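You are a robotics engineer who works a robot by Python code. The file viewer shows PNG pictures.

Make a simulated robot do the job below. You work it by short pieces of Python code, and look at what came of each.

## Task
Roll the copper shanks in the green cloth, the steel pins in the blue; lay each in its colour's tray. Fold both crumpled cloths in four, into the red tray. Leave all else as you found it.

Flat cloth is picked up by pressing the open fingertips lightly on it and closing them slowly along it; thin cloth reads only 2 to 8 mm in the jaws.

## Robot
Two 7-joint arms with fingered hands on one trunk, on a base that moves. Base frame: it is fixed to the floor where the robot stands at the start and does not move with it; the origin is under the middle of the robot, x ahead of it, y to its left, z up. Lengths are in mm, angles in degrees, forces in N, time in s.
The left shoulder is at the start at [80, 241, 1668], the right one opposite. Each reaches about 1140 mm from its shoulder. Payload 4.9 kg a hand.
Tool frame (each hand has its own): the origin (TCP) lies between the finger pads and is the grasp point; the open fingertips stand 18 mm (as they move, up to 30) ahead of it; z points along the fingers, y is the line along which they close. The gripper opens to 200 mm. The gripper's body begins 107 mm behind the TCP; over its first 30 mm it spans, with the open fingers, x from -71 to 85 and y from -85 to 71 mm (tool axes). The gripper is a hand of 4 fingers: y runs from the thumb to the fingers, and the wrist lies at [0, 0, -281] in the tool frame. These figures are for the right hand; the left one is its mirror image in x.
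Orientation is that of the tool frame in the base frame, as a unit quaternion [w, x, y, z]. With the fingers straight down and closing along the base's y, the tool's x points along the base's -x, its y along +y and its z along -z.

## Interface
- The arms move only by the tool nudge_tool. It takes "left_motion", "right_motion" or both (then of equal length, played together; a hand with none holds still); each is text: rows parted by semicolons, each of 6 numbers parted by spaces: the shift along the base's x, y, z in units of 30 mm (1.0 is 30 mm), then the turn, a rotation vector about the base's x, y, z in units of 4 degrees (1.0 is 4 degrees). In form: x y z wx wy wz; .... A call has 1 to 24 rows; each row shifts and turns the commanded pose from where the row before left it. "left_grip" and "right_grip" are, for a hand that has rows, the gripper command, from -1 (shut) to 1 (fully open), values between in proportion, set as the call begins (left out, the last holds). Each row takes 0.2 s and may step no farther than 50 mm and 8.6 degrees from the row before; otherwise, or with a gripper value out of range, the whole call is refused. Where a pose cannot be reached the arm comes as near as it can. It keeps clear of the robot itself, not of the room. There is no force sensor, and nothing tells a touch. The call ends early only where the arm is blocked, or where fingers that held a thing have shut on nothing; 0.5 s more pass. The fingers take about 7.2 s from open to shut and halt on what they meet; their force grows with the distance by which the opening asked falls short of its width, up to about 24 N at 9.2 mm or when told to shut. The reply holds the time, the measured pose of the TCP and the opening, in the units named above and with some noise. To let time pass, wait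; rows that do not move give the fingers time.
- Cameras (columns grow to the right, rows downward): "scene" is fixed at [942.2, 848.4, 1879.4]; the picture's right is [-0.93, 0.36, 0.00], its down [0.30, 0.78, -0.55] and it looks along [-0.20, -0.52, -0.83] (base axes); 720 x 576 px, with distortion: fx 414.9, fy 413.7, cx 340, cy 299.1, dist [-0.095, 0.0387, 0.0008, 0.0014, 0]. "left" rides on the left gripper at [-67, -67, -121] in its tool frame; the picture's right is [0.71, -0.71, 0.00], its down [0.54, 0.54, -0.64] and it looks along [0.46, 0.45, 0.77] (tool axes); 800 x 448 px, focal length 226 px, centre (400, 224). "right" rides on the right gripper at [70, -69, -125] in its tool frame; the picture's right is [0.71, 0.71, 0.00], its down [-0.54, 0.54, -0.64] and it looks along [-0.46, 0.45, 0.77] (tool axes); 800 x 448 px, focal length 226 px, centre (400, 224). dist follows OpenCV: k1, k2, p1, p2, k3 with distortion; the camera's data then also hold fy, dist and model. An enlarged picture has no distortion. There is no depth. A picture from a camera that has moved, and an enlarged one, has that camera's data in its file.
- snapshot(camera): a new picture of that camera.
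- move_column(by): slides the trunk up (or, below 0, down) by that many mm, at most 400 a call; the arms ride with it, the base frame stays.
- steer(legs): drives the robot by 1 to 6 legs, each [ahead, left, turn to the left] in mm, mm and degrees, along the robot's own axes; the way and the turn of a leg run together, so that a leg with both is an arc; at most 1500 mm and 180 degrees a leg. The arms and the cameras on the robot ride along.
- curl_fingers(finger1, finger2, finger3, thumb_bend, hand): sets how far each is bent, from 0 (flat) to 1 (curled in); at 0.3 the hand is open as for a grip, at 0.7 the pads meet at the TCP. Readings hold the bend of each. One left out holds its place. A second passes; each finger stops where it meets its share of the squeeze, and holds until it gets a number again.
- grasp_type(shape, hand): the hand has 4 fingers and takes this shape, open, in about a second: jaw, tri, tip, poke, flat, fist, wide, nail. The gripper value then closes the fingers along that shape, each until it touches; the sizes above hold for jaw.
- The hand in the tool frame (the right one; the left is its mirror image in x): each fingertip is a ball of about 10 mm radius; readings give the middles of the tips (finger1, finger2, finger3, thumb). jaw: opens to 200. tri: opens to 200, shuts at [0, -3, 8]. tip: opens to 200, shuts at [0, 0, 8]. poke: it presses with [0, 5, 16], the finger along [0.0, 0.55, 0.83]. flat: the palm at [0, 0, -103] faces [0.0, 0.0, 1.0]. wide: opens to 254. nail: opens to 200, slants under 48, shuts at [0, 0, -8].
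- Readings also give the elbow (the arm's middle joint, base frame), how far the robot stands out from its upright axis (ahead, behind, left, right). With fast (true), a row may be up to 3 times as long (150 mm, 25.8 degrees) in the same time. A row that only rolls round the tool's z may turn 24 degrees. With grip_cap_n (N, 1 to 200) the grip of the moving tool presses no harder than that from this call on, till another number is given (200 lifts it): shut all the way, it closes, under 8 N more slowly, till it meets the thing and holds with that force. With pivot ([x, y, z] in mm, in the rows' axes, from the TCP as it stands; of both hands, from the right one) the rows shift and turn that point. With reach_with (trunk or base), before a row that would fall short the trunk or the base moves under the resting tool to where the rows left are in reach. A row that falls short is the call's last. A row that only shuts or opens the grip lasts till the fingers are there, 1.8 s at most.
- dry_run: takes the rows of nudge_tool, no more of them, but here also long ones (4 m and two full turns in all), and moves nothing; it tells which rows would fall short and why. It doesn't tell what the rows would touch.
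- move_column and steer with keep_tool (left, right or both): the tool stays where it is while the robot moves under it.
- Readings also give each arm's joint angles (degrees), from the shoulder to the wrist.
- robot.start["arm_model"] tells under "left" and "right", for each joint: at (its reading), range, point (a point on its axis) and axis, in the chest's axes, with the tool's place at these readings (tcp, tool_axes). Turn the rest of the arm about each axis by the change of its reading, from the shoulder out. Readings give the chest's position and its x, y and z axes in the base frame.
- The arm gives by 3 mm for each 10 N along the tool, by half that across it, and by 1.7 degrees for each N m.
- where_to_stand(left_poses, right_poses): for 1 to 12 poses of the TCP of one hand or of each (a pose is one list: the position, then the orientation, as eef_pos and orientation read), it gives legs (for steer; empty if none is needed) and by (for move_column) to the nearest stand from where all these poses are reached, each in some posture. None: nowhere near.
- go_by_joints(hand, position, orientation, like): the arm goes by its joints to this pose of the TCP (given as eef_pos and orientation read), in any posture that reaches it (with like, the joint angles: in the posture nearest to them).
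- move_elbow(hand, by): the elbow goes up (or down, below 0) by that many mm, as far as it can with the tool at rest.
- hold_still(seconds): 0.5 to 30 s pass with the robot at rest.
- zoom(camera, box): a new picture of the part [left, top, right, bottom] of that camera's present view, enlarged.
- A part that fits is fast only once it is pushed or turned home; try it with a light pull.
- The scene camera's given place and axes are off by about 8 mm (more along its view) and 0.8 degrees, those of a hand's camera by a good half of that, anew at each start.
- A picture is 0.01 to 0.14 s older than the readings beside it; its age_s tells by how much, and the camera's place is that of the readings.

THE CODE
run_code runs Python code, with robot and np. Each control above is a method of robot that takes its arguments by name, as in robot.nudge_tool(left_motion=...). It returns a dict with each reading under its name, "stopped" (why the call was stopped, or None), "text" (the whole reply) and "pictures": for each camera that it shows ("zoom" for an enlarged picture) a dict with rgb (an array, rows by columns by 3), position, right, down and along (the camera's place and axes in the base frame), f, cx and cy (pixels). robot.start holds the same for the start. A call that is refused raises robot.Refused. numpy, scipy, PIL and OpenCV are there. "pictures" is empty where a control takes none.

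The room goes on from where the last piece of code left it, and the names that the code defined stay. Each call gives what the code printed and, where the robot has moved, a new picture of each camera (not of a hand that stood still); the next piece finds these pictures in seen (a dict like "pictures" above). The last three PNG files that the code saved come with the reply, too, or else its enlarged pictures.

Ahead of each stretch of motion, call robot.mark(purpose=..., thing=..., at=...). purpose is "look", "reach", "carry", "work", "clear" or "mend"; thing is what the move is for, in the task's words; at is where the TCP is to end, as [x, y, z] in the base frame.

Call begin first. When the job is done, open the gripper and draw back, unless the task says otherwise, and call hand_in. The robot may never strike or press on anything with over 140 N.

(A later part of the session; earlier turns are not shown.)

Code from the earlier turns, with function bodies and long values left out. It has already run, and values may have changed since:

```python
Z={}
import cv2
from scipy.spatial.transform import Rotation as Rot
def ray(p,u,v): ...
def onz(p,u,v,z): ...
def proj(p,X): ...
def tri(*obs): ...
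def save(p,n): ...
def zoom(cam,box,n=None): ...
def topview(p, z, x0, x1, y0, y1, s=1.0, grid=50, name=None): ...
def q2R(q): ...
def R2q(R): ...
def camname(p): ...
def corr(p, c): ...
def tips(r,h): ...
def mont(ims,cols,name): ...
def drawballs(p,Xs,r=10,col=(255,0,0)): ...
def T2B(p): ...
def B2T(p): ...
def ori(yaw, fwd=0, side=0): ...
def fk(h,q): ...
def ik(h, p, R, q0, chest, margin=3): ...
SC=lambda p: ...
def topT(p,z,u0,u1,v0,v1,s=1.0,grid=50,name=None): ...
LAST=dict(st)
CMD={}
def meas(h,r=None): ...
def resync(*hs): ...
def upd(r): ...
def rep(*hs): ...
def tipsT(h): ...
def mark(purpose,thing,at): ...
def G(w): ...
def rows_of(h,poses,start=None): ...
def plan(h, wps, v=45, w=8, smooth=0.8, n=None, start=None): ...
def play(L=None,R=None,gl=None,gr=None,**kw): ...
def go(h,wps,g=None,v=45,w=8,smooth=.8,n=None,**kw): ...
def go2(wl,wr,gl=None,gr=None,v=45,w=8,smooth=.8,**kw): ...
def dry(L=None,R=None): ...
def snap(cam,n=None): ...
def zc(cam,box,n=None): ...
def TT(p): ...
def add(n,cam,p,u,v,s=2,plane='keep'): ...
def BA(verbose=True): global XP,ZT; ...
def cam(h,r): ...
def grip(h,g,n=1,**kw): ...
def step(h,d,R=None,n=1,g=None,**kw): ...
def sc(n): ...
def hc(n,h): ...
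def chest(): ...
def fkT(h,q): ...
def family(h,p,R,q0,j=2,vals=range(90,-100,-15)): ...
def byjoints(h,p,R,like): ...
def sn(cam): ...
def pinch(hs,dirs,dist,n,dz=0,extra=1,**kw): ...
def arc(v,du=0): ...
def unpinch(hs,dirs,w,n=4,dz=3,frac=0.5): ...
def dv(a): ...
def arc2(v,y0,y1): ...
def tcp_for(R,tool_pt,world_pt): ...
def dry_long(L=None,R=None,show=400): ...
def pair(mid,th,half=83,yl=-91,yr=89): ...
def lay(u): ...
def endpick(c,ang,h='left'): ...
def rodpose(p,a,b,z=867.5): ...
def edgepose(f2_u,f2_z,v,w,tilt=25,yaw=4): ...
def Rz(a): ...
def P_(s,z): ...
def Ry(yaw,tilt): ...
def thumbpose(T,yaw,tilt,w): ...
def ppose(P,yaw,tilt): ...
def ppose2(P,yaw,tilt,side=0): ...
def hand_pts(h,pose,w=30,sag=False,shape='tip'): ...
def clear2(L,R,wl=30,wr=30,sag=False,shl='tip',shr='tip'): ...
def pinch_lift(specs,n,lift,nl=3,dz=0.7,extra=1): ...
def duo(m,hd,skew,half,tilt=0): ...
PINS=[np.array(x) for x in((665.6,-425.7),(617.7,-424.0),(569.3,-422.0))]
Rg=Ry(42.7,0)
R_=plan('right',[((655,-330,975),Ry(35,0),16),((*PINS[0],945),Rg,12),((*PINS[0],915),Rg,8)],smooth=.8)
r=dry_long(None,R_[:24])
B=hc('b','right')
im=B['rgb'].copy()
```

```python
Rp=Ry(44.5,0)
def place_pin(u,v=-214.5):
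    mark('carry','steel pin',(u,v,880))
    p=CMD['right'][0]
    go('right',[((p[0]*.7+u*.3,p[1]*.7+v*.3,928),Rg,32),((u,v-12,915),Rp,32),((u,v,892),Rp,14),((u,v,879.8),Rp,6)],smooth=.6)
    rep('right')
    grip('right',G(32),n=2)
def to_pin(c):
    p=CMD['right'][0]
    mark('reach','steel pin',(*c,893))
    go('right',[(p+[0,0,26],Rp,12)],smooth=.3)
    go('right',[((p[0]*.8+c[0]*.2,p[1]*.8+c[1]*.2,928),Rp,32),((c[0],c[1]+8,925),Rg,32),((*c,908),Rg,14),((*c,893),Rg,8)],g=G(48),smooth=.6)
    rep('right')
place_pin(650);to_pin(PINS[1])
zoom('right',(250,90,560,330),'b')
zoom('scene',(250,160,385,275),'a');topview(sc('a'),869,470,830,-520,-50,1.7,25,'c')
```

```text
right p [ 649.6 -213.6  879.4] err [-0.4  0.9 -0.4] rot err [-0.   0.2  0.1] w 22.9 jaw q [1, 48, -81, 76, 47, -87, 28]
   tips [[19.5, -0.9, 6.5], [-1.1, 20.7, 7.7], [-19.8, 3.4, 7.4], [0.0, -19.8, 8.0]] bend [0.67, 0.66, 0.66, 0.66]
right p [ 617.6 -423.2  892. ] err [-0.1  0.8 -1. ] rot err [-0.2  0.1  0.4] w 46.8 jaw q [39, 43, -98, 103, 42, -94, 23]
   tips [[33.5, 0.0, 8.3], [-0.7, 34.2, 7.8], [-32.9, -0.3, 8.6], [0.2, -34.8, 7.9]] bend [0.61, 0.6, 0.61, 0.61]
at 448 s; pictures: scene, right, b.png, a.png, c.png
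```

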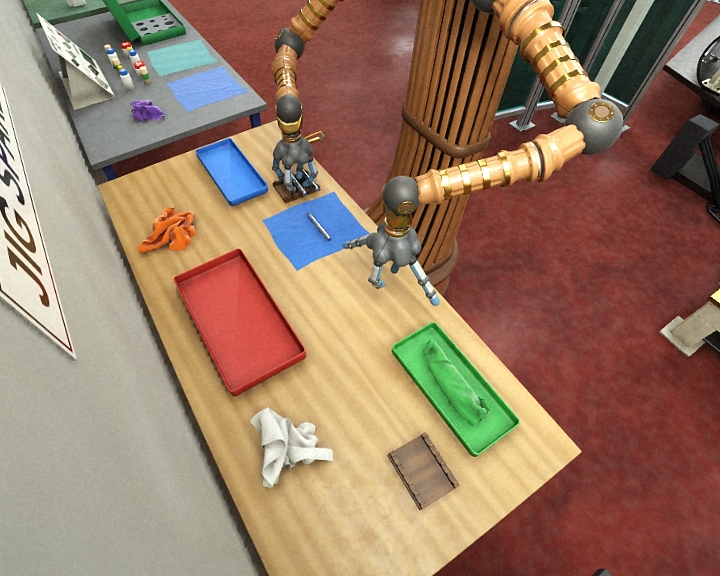

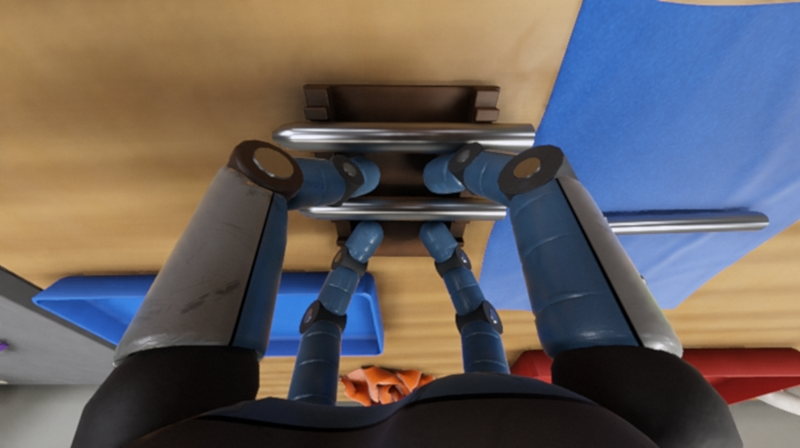

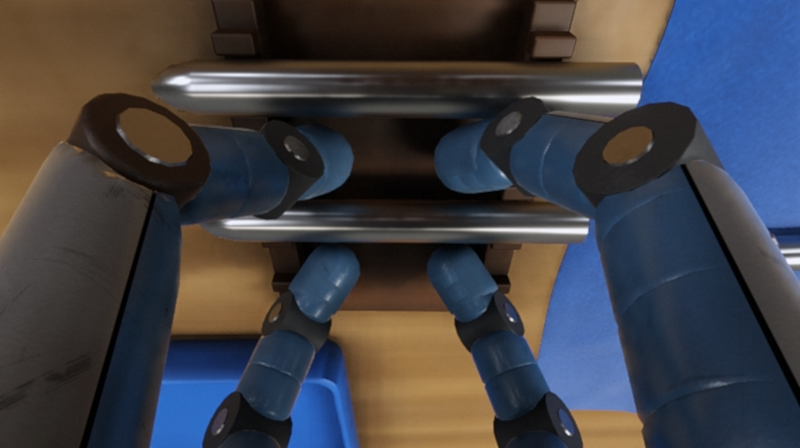

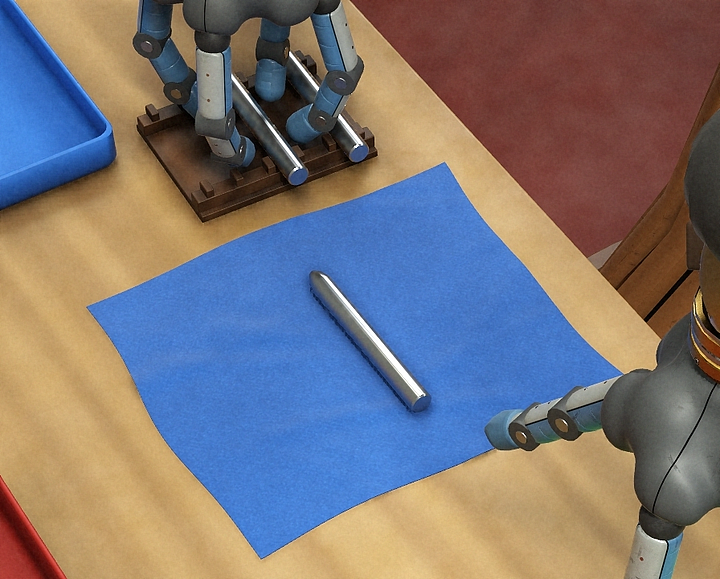

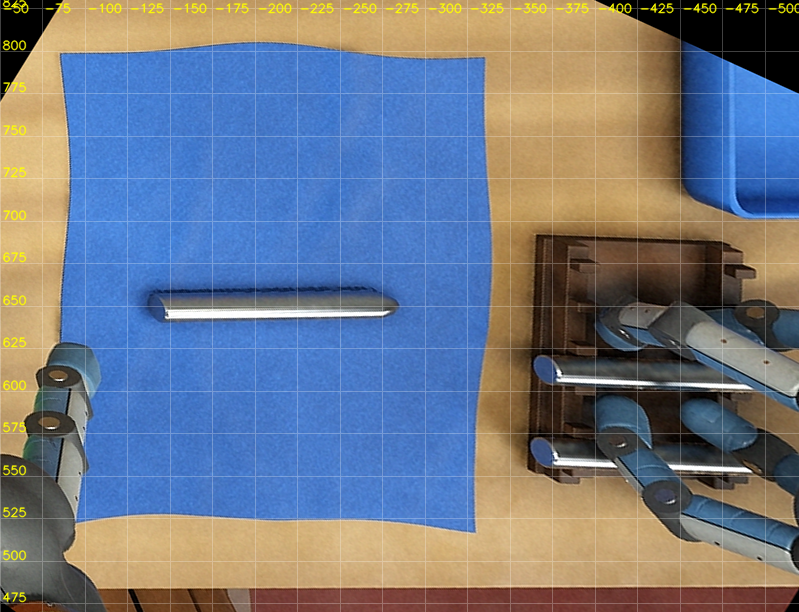

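```python
def lift_pin():
    grip('right',-1,n=1,grip_cap_n=10)
    w=LAST['right_grip_width'];print('w',w);assert 17<w<30
    p=CMD['right'][0];mark('carry','steel pin',(612,-214,880))
    go('right',[(p+[0,0,26],Rg,11)],smooth=.3)
    w=LAST['right_grip_width'];print('w',w);assert 17<w<30
lift_pin();place_pin(612);to_pin(PINS[2])
zoom('right',(250,90,560,330),'b')
zoom('scene',(250,160,385,275),'a')
```

```text
w 21.7
w 22.0
right p [ 611.9 -213.4  879.6] err [-0.1  1.1 -0.2] rot err [-0.   0.2  0.1] w 22.2 jaw q [3, 45, -83, 82, 45, -89, 32]
   tips [[19.0, -2.5, 7.1], [-2.2, 20.2, 7.4], [-19.5, 3.0, 7.0], [1.1, -19.7, 8.2]] bend [0.67, 0.66, 0.66, 0.66]
right p [ 569.5 -421.4  892.4] err [ 0.2  0.6 -0.6] rot err [-0.1  0.2  0.1] w 48.4 jaw q [43, 41, -104, 109, 40, -96, 27]
   tips [[34.0, 0.4, 8.2], [-0.1, 34.5, 8.5], [-34.1, 0.1, 7.6], [-0.1, -34.2, 8.2]] bend [0.6, 0.61, 0.6, 0.6]
at 458 s; pictures: scene, right, b.png, a.png
```

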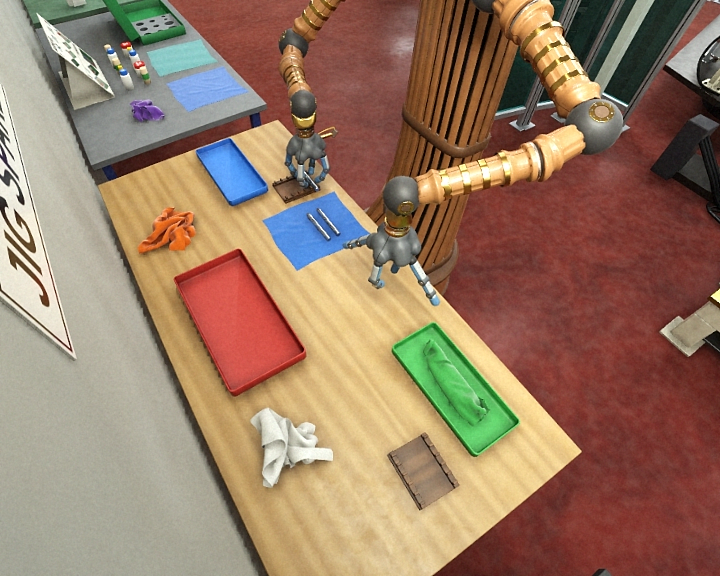

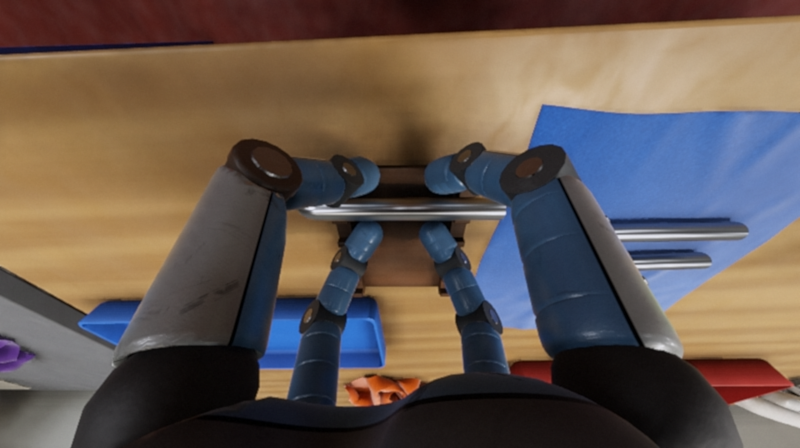

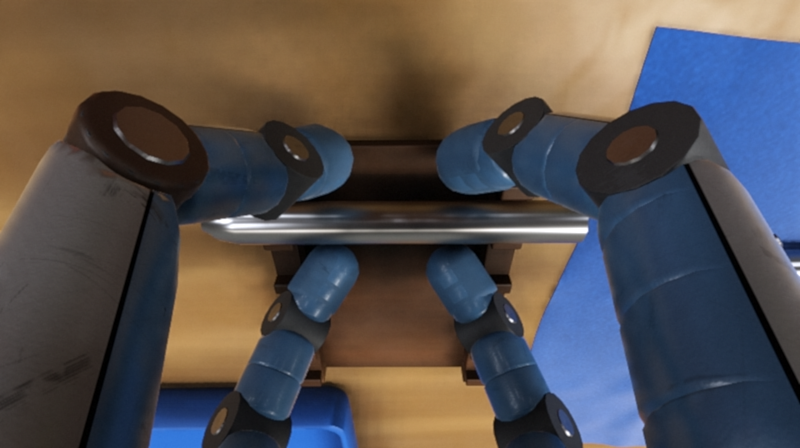

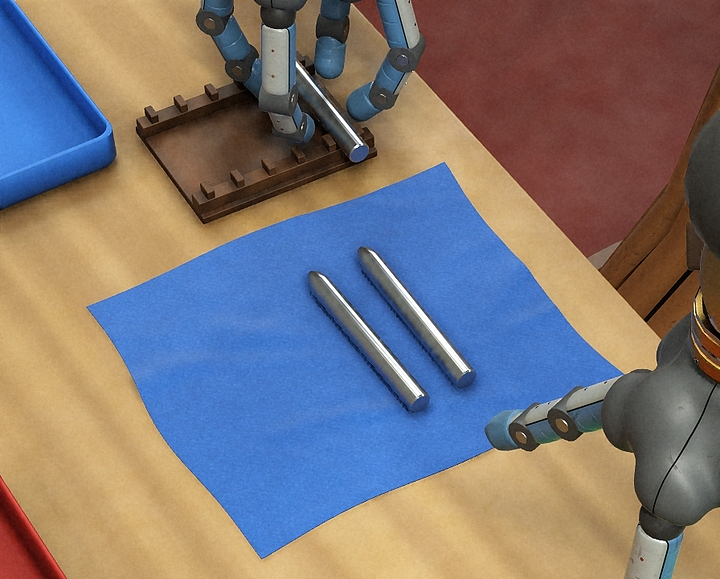

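```python
lift_pin()
u,v=598,-214.5
mark('carry','steel pin',(u,v,880))
p=CMD['right'][0]
go('right',[((570,-360,928),Rg,32),((570,v-12,915),Rp,32),((572,v,892),Rp,14),((576,v,881.5),Rp,7),((u,v,880.0),Rp,4.5)],smooth=.5)
rep('right')
grip('right',G(32),n=2)
mark('clear','steel pin',(560,-300,950))
go('right',[((u,v,905),Rp,10),((575,-280,950),Ry(30,0),28),((548,-330,955),Ry(16,0),28)],smooth=.6,grip_cap_n=200)
zoom('scene',(250,160,385,275),'a');topview(sc('a'),869,470,830,-420,-50,1.9,25,'c')
```

```text
w 24.6
w 24.8
right p [ 597.7 -213.8  878.7] err [-0.3  0.7 -1.3] rot err [-0.3  0.2 -0.1] w 25.5 jaw q [3, 43, -82, 84, 43, -91, 33]
   tips [[19.2, -2.9, 5.4], [-2.9, 19.3, 6.1], [-18.0, 3.8, 6.2], [-0.5, -19.9, 7.2]] bend [0.67, 0.67, 0.67, 0.65]
at 468 s; pictures: scene, right, a.png, c.png
```

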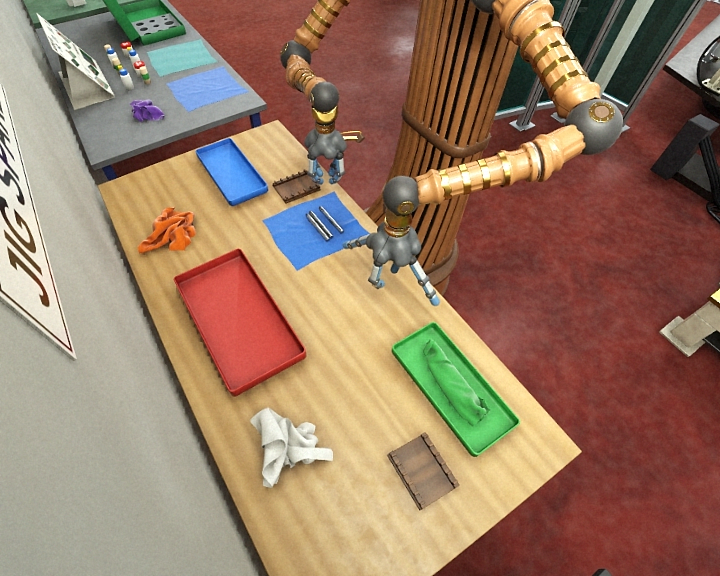

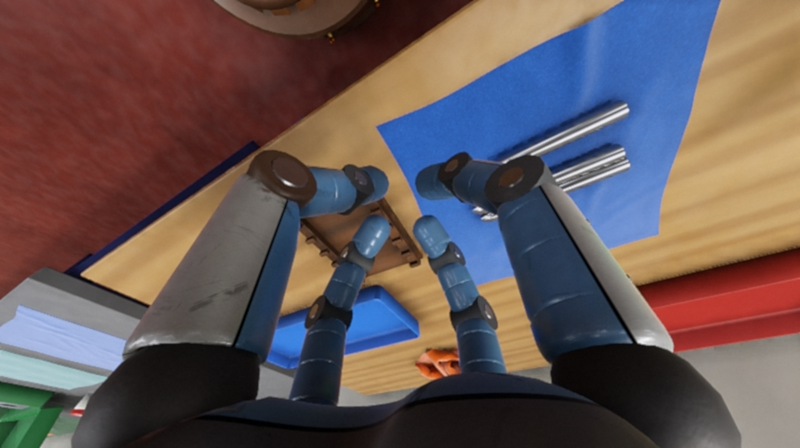

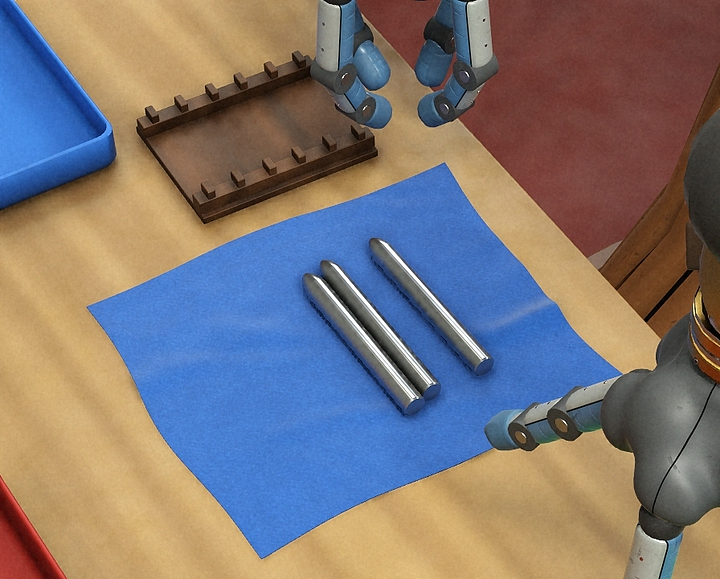

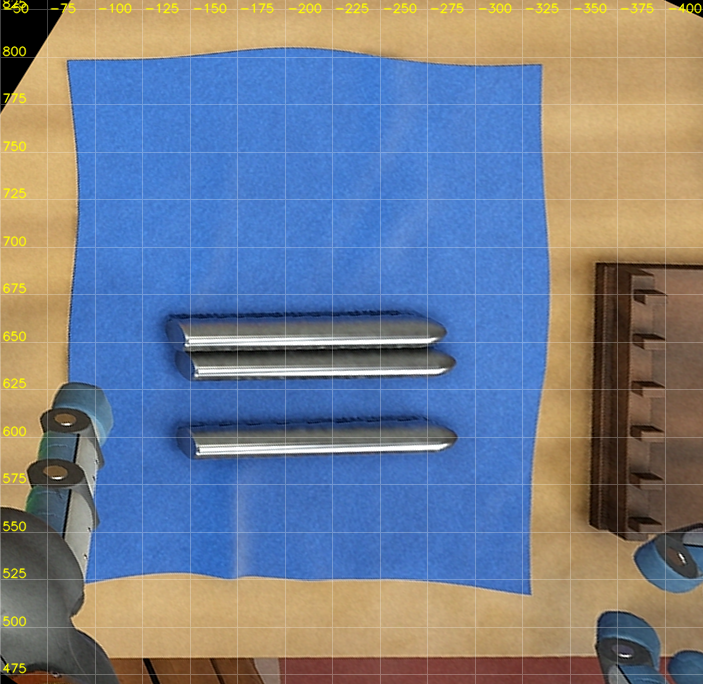

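```python
def Rs(yaw,tilt=0,side=0): return Rz(yaw)@ori(0,tilt,side)
RLn=Rs(16);RRn=Rs(16,0,-6)
nL=tcp_for(RLn,(0,-27.5,8),(525,-119,870.3));nR=tcp_for(RRn,(0,-27.5,8),(520.5,-322,870.8))
print(nL,nR)
mark('reach','near edge of the blue cloth',nR)
upd(robot.grasp_type(shape='tip',hand='right'))
wl=[((570,-40,960),RLn,12),(nL+[0,0,45],None,10),(nL+[0,0,14],None,7)]
wr=[(nR+[0,0,45],RRn,2.2),(nR+[0,0,14],None,4)]
n=29
L=plan('left',wl,smooth=.8,n=n);R_=plan('right',wr,smooth=.8,n=n)
print([clear2([a],[b],36,max(36,200-5.6*k))[0] for k,(a,b) in enumerate(zip(L,R_))])
dry_long(L[1::2]+L[-1:],R_[1::2]+R_[-1:])
```

```text
[ 551.43469664 -111.41997272  878.3       ] [ 546.70420104 -313.61613905  878.75617516]
[227, 217, 205, 193, 182, 171, 160, 149, 139, 129, 119, 110, 100, 91, 82, 74, 68, 63, 58, 49, 41, 34, 27, 22, 20, 21, 22, 22, 22]
every row is in reach
left fingertips at the last pose, as now bent (base frame): [[629.0, -125.0, 903.0], [589.0, 16.0, 884.0], [494.0, 132.0, 906.0], [537.0, -11.0, 884.0]]
right fingertips at the last pose, as now bent (base frame): [[532.0, -70.0, 888.0], [695.0, -147.0, 884.0], [664.0, -323.0, 919.0], [501.0, -249.0, 883.0]]
at 469 s; pictures: scene, right
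```

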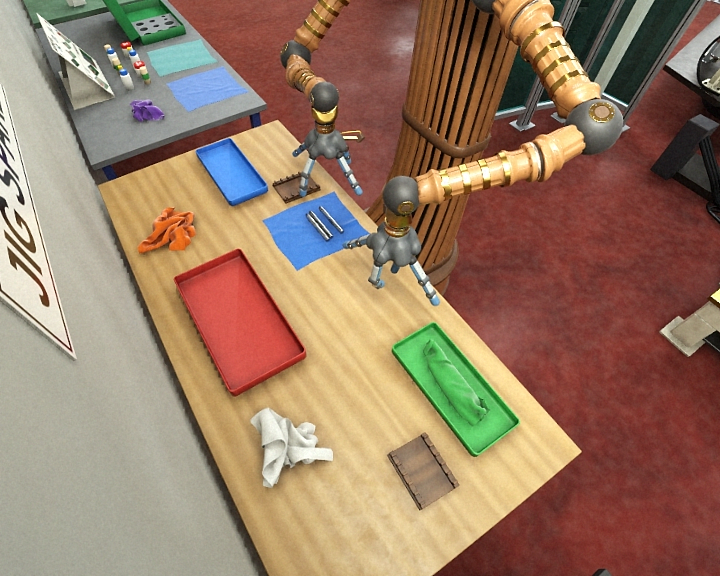

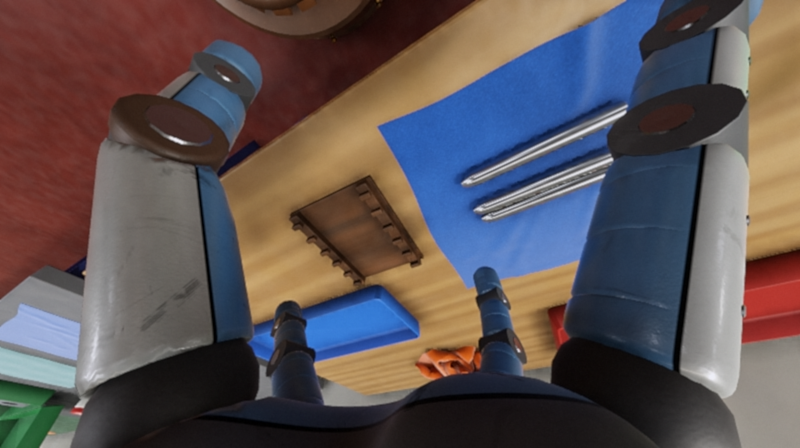

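```python
L+=plan('left',[(nL,None,5)],smooth=.3,n=4,start=L[-1]);R_+=plan('right',[(nR,None,5)],smooth=.3,n=4,start=R_[-1])
play(L,R_,G(35),G(35),grip_cap_n=200);rep();print(tipsT('left'),tipsT('right'))
zoom('left',(290,110,510,290),'l');zoom('right',(290,110,510,290),'r')
mont([Z['l']['rgb'],Z['r']['rgb']],1,'b')
zoom('scene',(270,160,400,264),'a')
```

```text
left p [ 550.5 -110.8  879.6] err [-1.   0.7  1.3] rot err [ 0.1  0.1 -0.1] w 34.8 tip q [73, 62, -123, 117, 49, -77, 73]
   tips [[-146.2, -0.1, -13.1], [0.0, 26.5, 7.6], [145.7, 0.5, -12.5], [-0.3, -26.4, 8.1]] bend [0.0, 0.63, 0.0, 0.63]
right p [ 547.7 -312.   879.9] err [1.  1.6 1.1] rot err [0.1 0.1 0.2] w 36.0 tip q [19, 38, -93, 100, 35, -100, 63]
   tips [[146.1, -0.4, -13.5], [-1.1, 26.5, 8.1], [-146.7, 0.2, -12.9], [0.1, -26.8, 7.7]] bend [0.0, 0.63, 0.0, 0.63]
[[ 590.52696333 -251.38819033  892.45017228]
 [ 575.94098689 -103.4746852   871.97251884]
 [ 510.97288181   29.46313649  892.34850683]
 [ 525.15489502 -118.28428658  871.52689599]] [[ 506.34618623 -171.2268639   878.26403806]
 [ 573.70252939 -306.43446004  871.93640177]
 [ 588.33666102 -450.75211004  907.85726049]
 [ 522.18056612 -320.14132811  872.25115496]]
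at 477 s; pictures: scene, right, left, r.png, b.png, a.png
```

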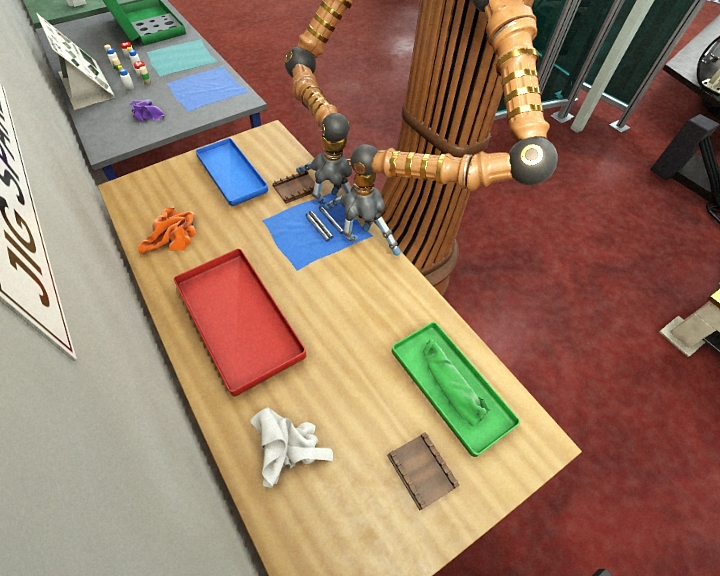

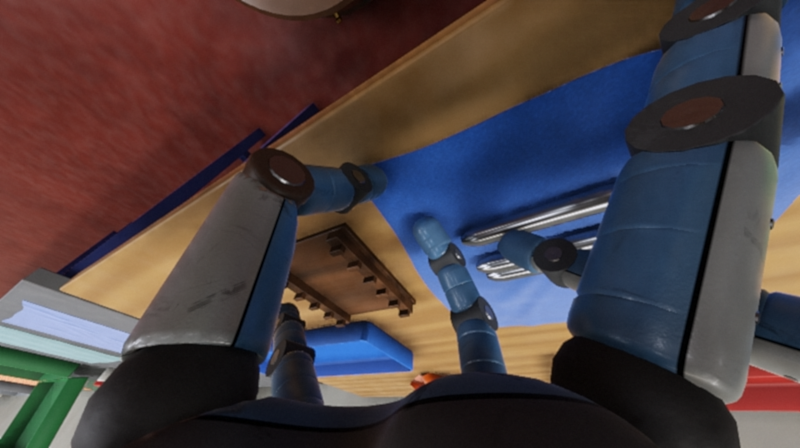

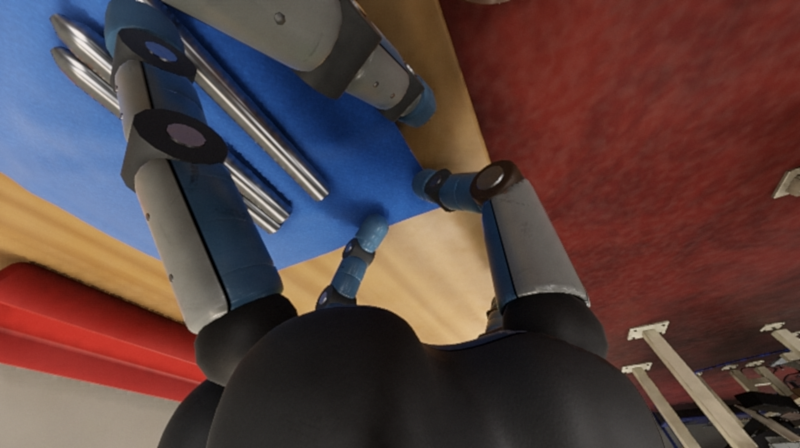

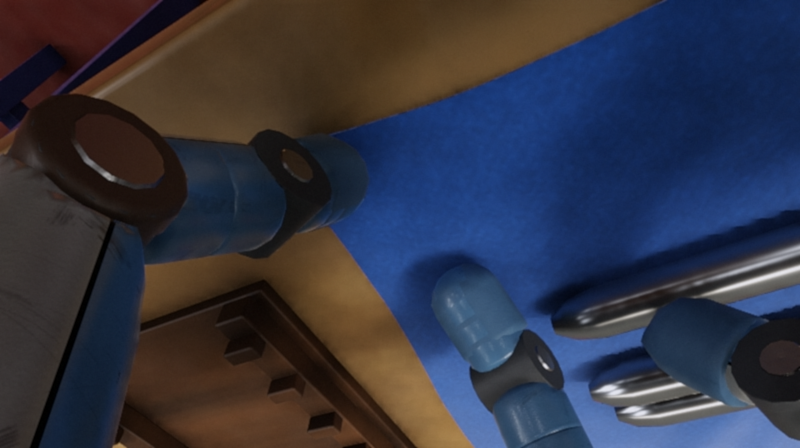

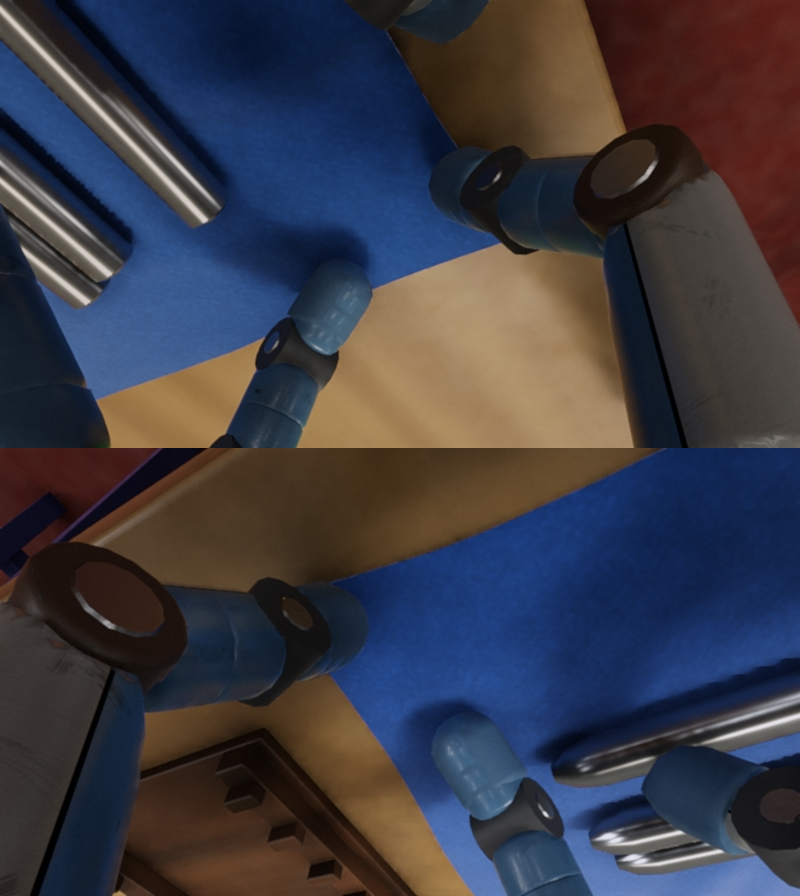

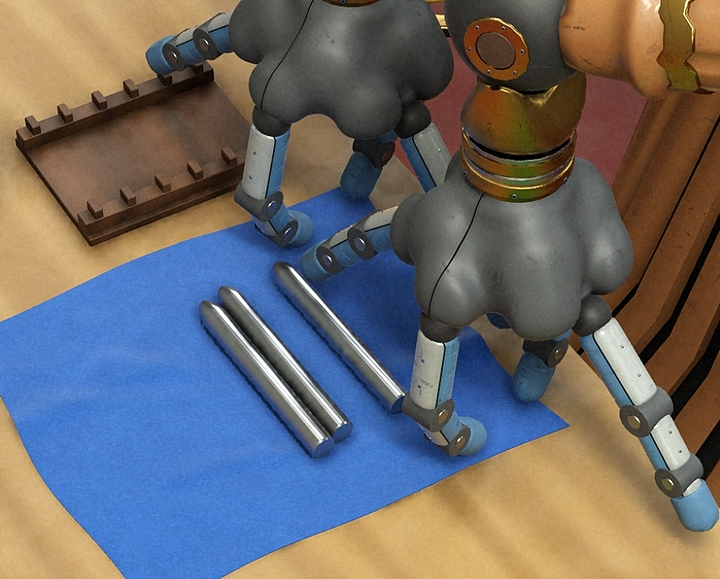

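```python
CMDr=CMD['right']
def pinch_lift(specs,n,lift,nl=3,dz=0.7,extra=1,press={}):
    A={}
    for h,(d,dist) in specs.items():
        p,R=CMD[h];d=np.array([d[0],d[1],0.]);d/=np.linalg.norm(d);p=p-np.array([0,0,press.get(h,0)])
        ps=[(p+(d*dist+np.array([0,0,dz]))*min(1,(k+1)/n),R) for k in range(n+extra)]
        lf=np.array(lift[h] if isinstance(lift,dict) else lift,float)
        ps+=[(ps[-1][0]+lf*((k+1)/nl)**1.3,R) for k in range(nl)];A[h]=ps
    return play(A.get('left'),A.get('right'),-1 if 'left' in A else None,-1 if 'right' in A else None)
mark('work','blue cloth over the steel pins',(666,-315,890))
pinch_lift({'left':(dv(16),13),'right':(dv(16),13)},7,{'left':(5,-2,22),'right':(7,-4,22)},extra=2,press={'right':.6})
rep()
zoom('left',(290,110,510,290),'l');zoom('right',(290,110,510,290),'r')
mont([Z['l']['rgb'],Z['r']['rgb']],1,'b')
zoom('scene',(270,160,400,264),'a')
```

```text
left p [ 568.5 -107.9  901.4] err [-0.4  1.9  0.4] rot err [0. 0. 0.] w 0.0 tip q [72, 63, -120, 117, 52, -79, 72]
   tips [[-123.3, 0.4, 1.9], [0.4, 5.8, 10.7], [122.7, -0.2, 2.4], [-0.1, -11.5, 10.8]] bend [0.21, 0.69, 0.21, 0.7]
right p [ 566.6 -312.3  900.6] err [ 0.4  1.8 -0.3] rot err [-0.2  0.1  0.1] w 0.0 tip q [18, 40, -91, 99, 38, -102, 62]
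   tips [[121.1, 0.0, 4.0], [0.4, 10.1, 8.6], [-122.7, -0.2, 3.9], [0.4, -8.4, 9.3]] bend [0.22, 0.69, 0.21, 0.7]
at 481 s; pictures: scene, right, left, r.png, b.png, a.png
```

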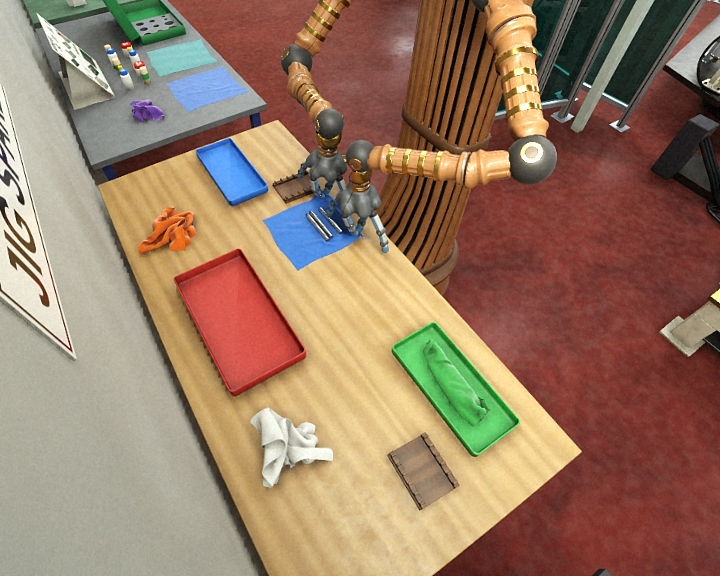

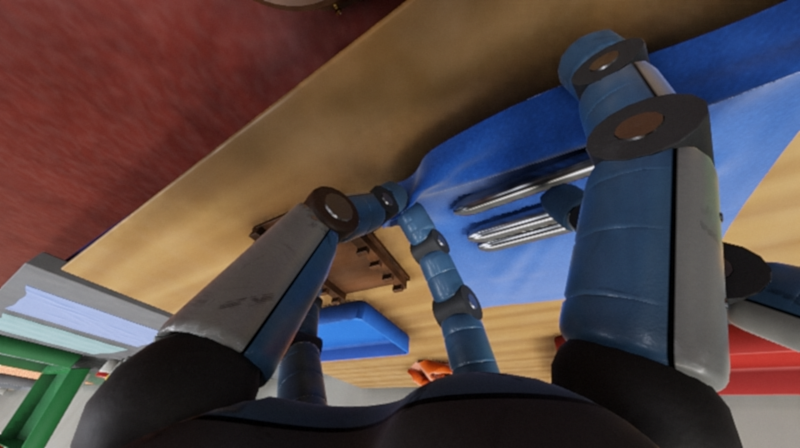

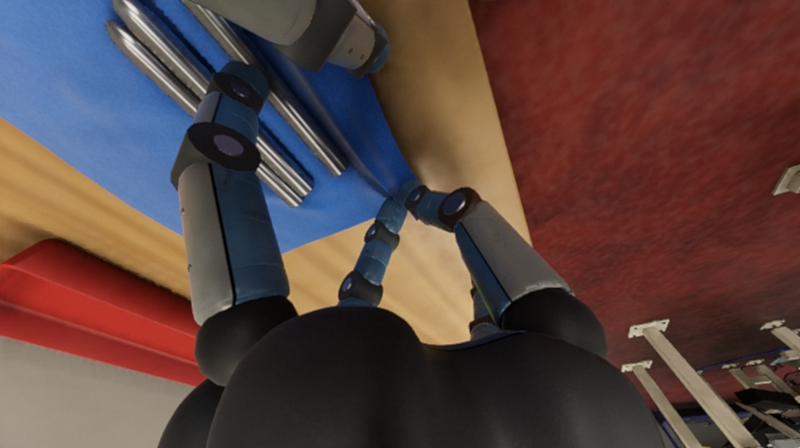

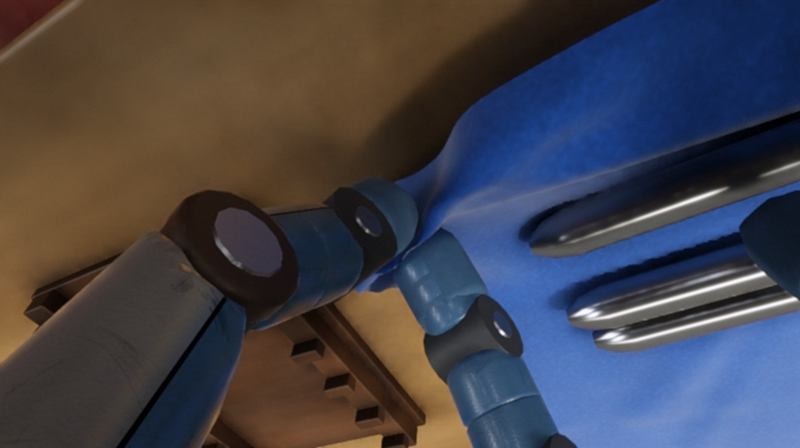

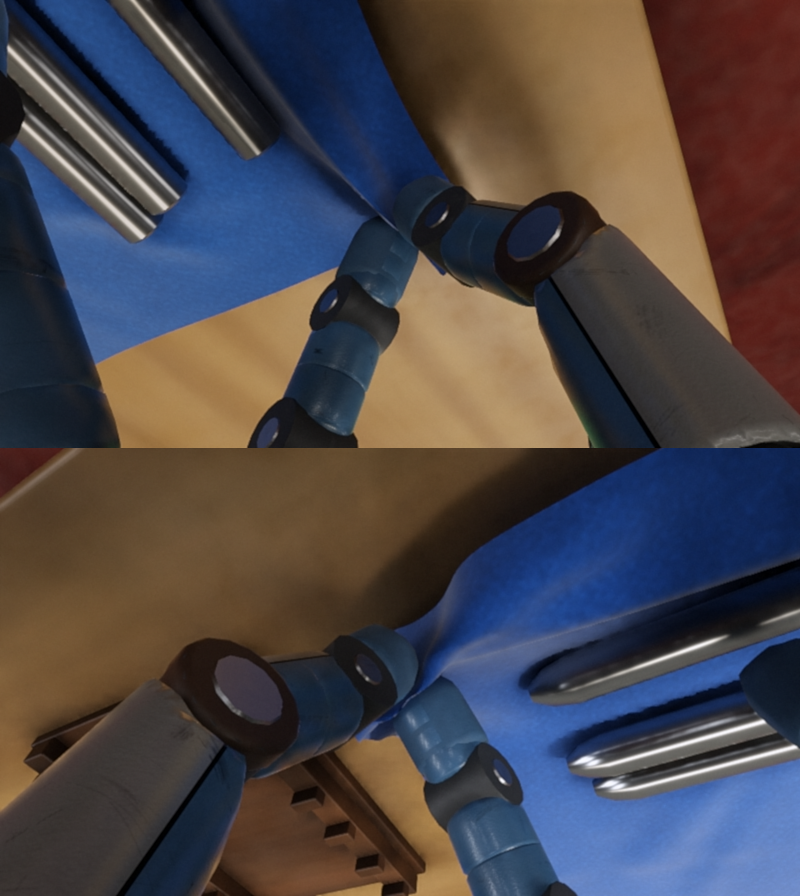

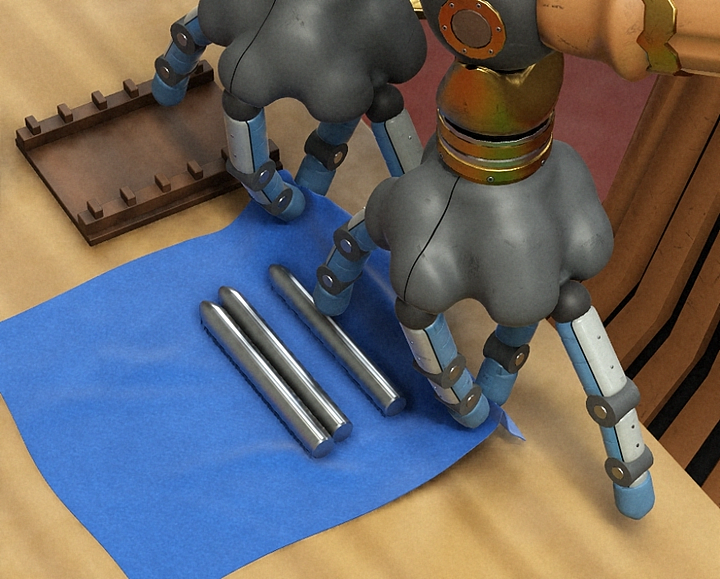

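```python
def pp(P,R): return tcp_for(R,(0,0,10),P),R
path=[(580,897,0,-4),(597,901,-3,0),(618,898,-6,2),(642,893,-10,3),(660,887,-12,3),(668,881,-12,3)]
wl=[(*pp((u,-107.5,z),Rs(16,t,0)),9) for u,z,t,s in path]
wr=[(*pp((u,-316,z),Rs(16,t,s)),9) for u,z,t,s in path]
n=len(plan('left',wl,smooth=.6));L=plan('left',wl,smooth=.6,n=n);R_=plan('right',wr,smooth=.6,n=n)
print(n,clear2(L,R_,0,0,True));r=dry(L,R_)
if 'every row' in r['text']:
    play(L,R_);rep()
    pr=sn('right');pl=sn('left')
    mont([pl['rgb'],pr['rgb']],1,'b')
    mont([topview(pl,880,560,760,-360,-60,2.4,25),topview(pr,880,560,760,-360,-60,2.4,25)],1,'c')
```

```text
14 [27, 31, 32, 31, 31, 31, 31, 31, 30, 30, 30, 30, 29, 29]
every row is in reach
left fingertips at the last pose, as now bent (base frame): [[729.0, -72.0, 885.0], [680.0, 32.0, 879.0], [622.0, 133.0, 885.0], [665.0, 25.0, 883.0]]
right fingertips at the last pose, as now bent (base frame): [[665.0, -71.0, 890.0], [727.0, -169.0, 879.0], [771.0, -276.0, 878.0], [710.0, -178.0, 882.0]]
left p [ 669.5 -105.7  891.5] err [-0.5  1.2  0.7] rot err [ 0.  -0.2 -0.1] w 0.0 tip q [57, 62, -107, 92, 71, -82, 57]
   tips [[-115.4, 0.1, 6.0], [0.4, 5.8, 10.7], [116.1, 0.2, 5.7], [-0.1, -11.5, 10.8]] bend [0.26, 0.69, 0.26, 0.7]
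right p [ 670.3 -314.2  890.5] err [ 0.1  1.8 -0.3] rot err [0.  0.1 0. ] w 0.0 tip q [10, 46, -77, 75, 55, -95, 44]
   tips [[116.0, 0.8, 5.7], [0.4, 10.1, 8.6], [-115.0, 0.1, 5.8], [-0.1, -9.6, 9.0]] bend [0.26, 0.69, 0.26, 0.7]
at 489 s; pictures: scene, right, left, b.png, c.png
```

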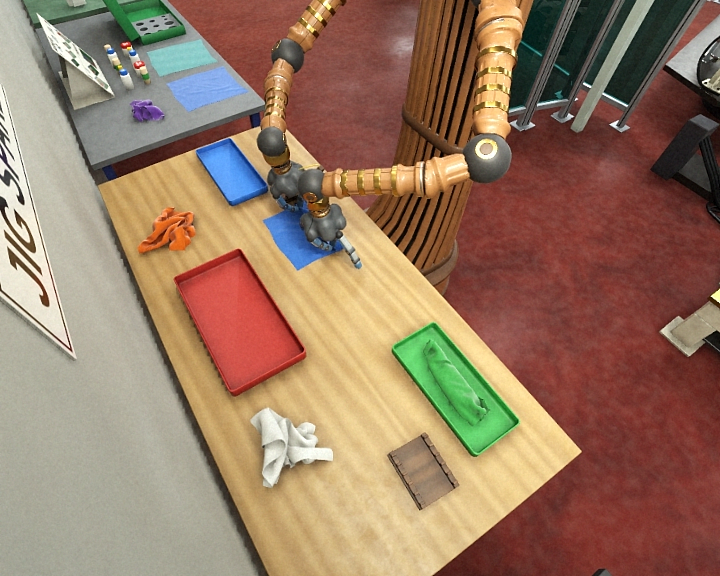

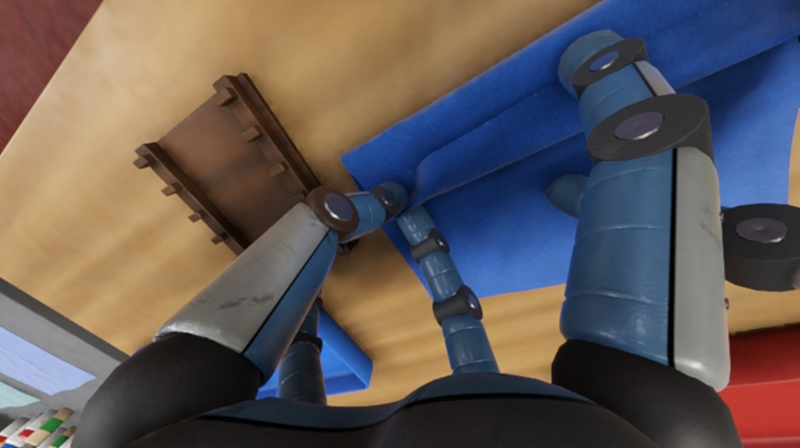

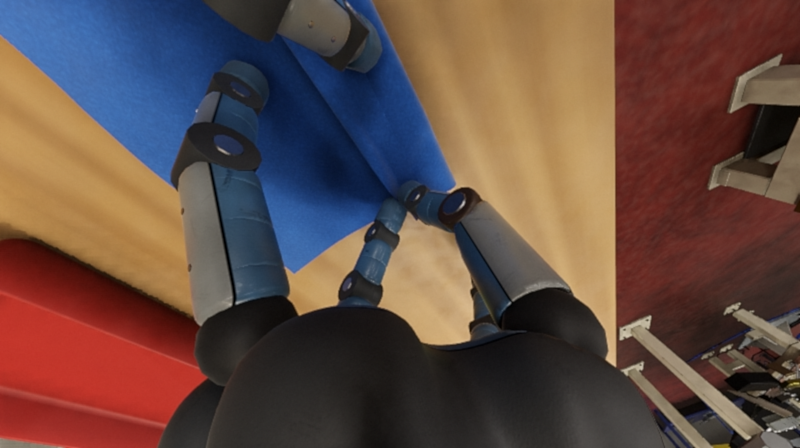

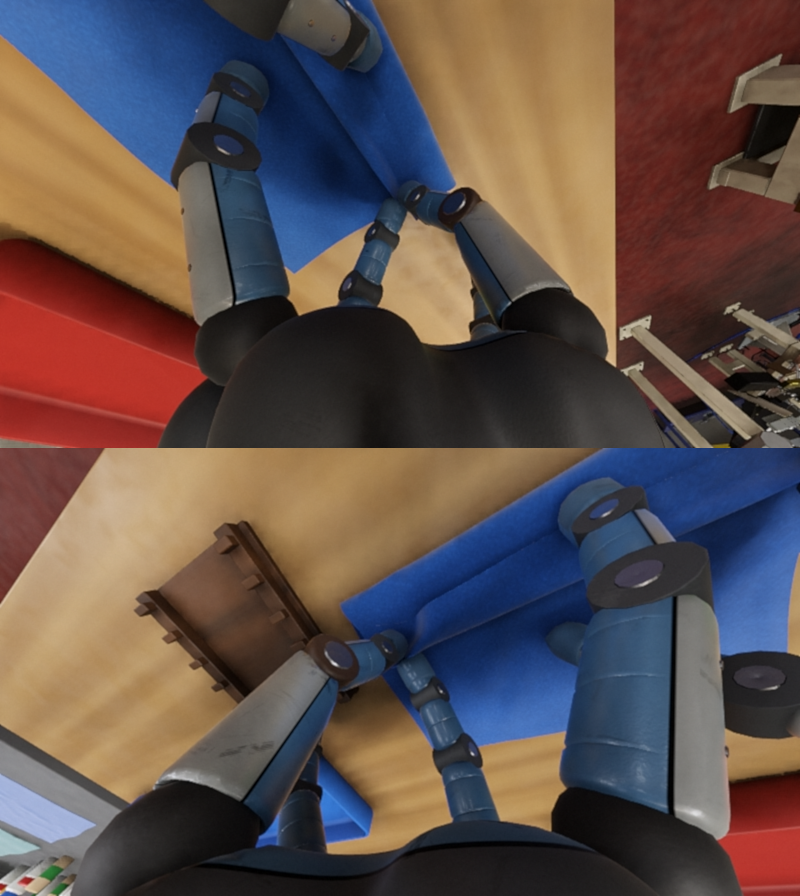

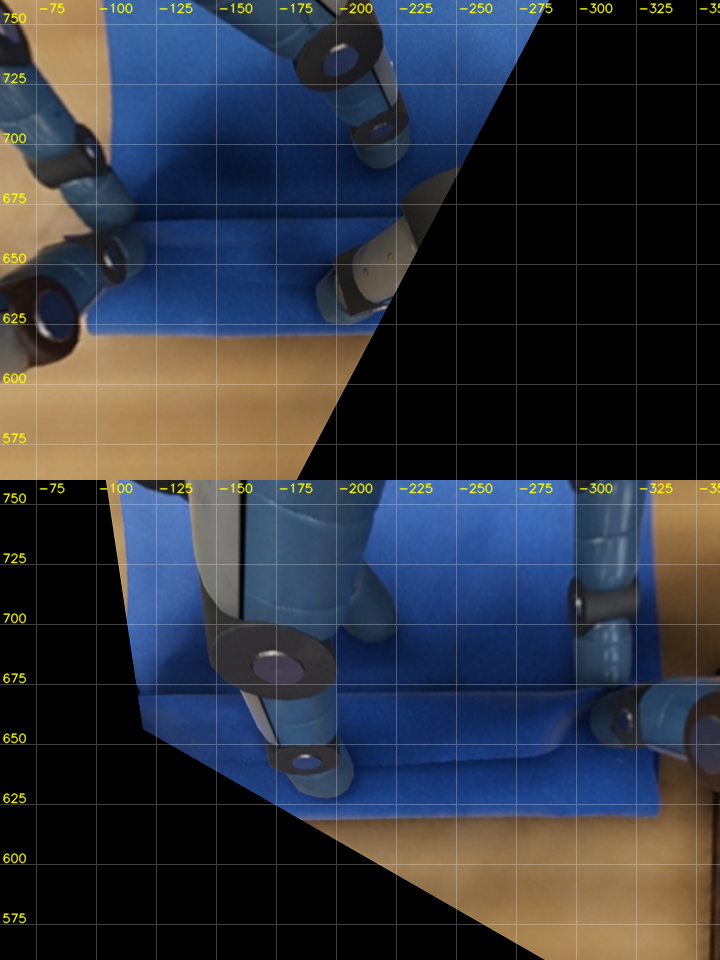

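```python
pl_,Rl_=CMD['left'];pr_,Rr_=CMD['right']
L0=[(pl_+np.array([1.0*(k+1),1.5*k,2.2*(k+1)]),Rl_) for k in range(4)]
R0_=[(pr_+np.array([1.0*(k+1),-1.5*k,3.2*(k+1)]),Rr_) for k in range(4)]
RLf=Rot.from_rotvec([0,-np.radians(5),0]).as_matrix()@Ry(-90,0);RRf=Ry(90,0)
fL=tcp_for(RLf,(0,0,8),(789.5,-123,870.0));fR=tcp_for(RRf,(0,0,8),(787,-309,870.0))
print(RLf@[0,0,1],fL,fR)
wl=[(L0[-1][0]+np.array([8,10,25]),Rl_,14),((730,-65,950),Ry(0,-3),30),((765,-70,950),Ry(-55,0),30),(fL+[0,2,36],RLf,25)]
wr=[(R0_[-1][0]+np.array([8,-10,25]),Rr_,14),((725,-355,950),Ry(45,-3),30),((765,-345,950),Ry(85,0),30),(fR+[0,-2,36],RRf,25)]
n=max(len(plan('left',wl,30,8,.7,start=L0[-1])),len(plan('right',wr,30,8,.7,start=R0_[-1])))
L1=plan('left',wl,30,8,.7,n,start=L0[-1]);R1=plan('right',wr,30,8,.7,n,start=R0_[-1])
print(n,clear2(L0+L1,R0_+R1,38,38));r=dry_long(L0+L1,R0_+R1)
if 'every row' in r['text']:
    mark('reach','far edge of the blue cloth',fR)
    play(L0+L1,R0_+R1,G(38),G(38));rep()
    pr=sn('right');pl=sn('left')
    mont([pl['rgb'],pr['rgb']],1,'b')
    mont([topview(pl,863,590,850,-380,-50,2.2,25),topview(pr,863,590,850,-380,-50,2.2,25)],1,'c')
```

```text
[ 0.08715574  0.         -0.9961947 ] [ 788.80275406 -123.          877.96955758] [ 787. -309.  878.]
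18 [29, 30, 31, 32, 33, 37, 42, 49, 56, 57, 55, 57, 64, 76, 93, 115, 134, 117, 95, 71, 51, 41]
every row is in reach
left fingertips at the last pose, as now bent (base frame): [[684.0, 18.0, 898.0], [798.0, 35.0, 903.0], [910.0, 64.0, 919.0], [795.0, 52.0, 903.0]]
right fingertips at the last pose, as now bent (base frame): [[720.0, -169.0, 907.0], [832.0, -135.0, 904.0], [946.0, -122.0, 907.0], [835.0, -154.0, 904.0]]
left p [ 788.5 -119.3  914.2] err [-0.3  1.7  0.2] rot err [-0.1  0.2  0.2] w 38.8 tip q [48, 73, -113, 88, 68, -64, -40]
   tips [[-146.6, 0.1, -12.9], [0.7, 28.8, 7.7], [143.8, 0.2, -10.7], [0.6, -29.0, 7.7]] bend [0.0, 0.62, 0.0, 0.62]
right p [ 787.6 -309.5  912.9] err [ 0.6  1.5 -1.1] rot err [-0.4 -0.1  0.3] w 36.7 tip q [7, 59, -86, 66, 59, -81, -30]
   tips [[145.3, -0.3, -12.1], [0.2, 29.0, 8.7], [-146.0, -0.4, -13.1], [-0.5, -28.8, 8.9]] bend [0.0, 0.62, 0.0, 0.62]
at 498 s; pictures: scene, right, left, b.png, c.png
```

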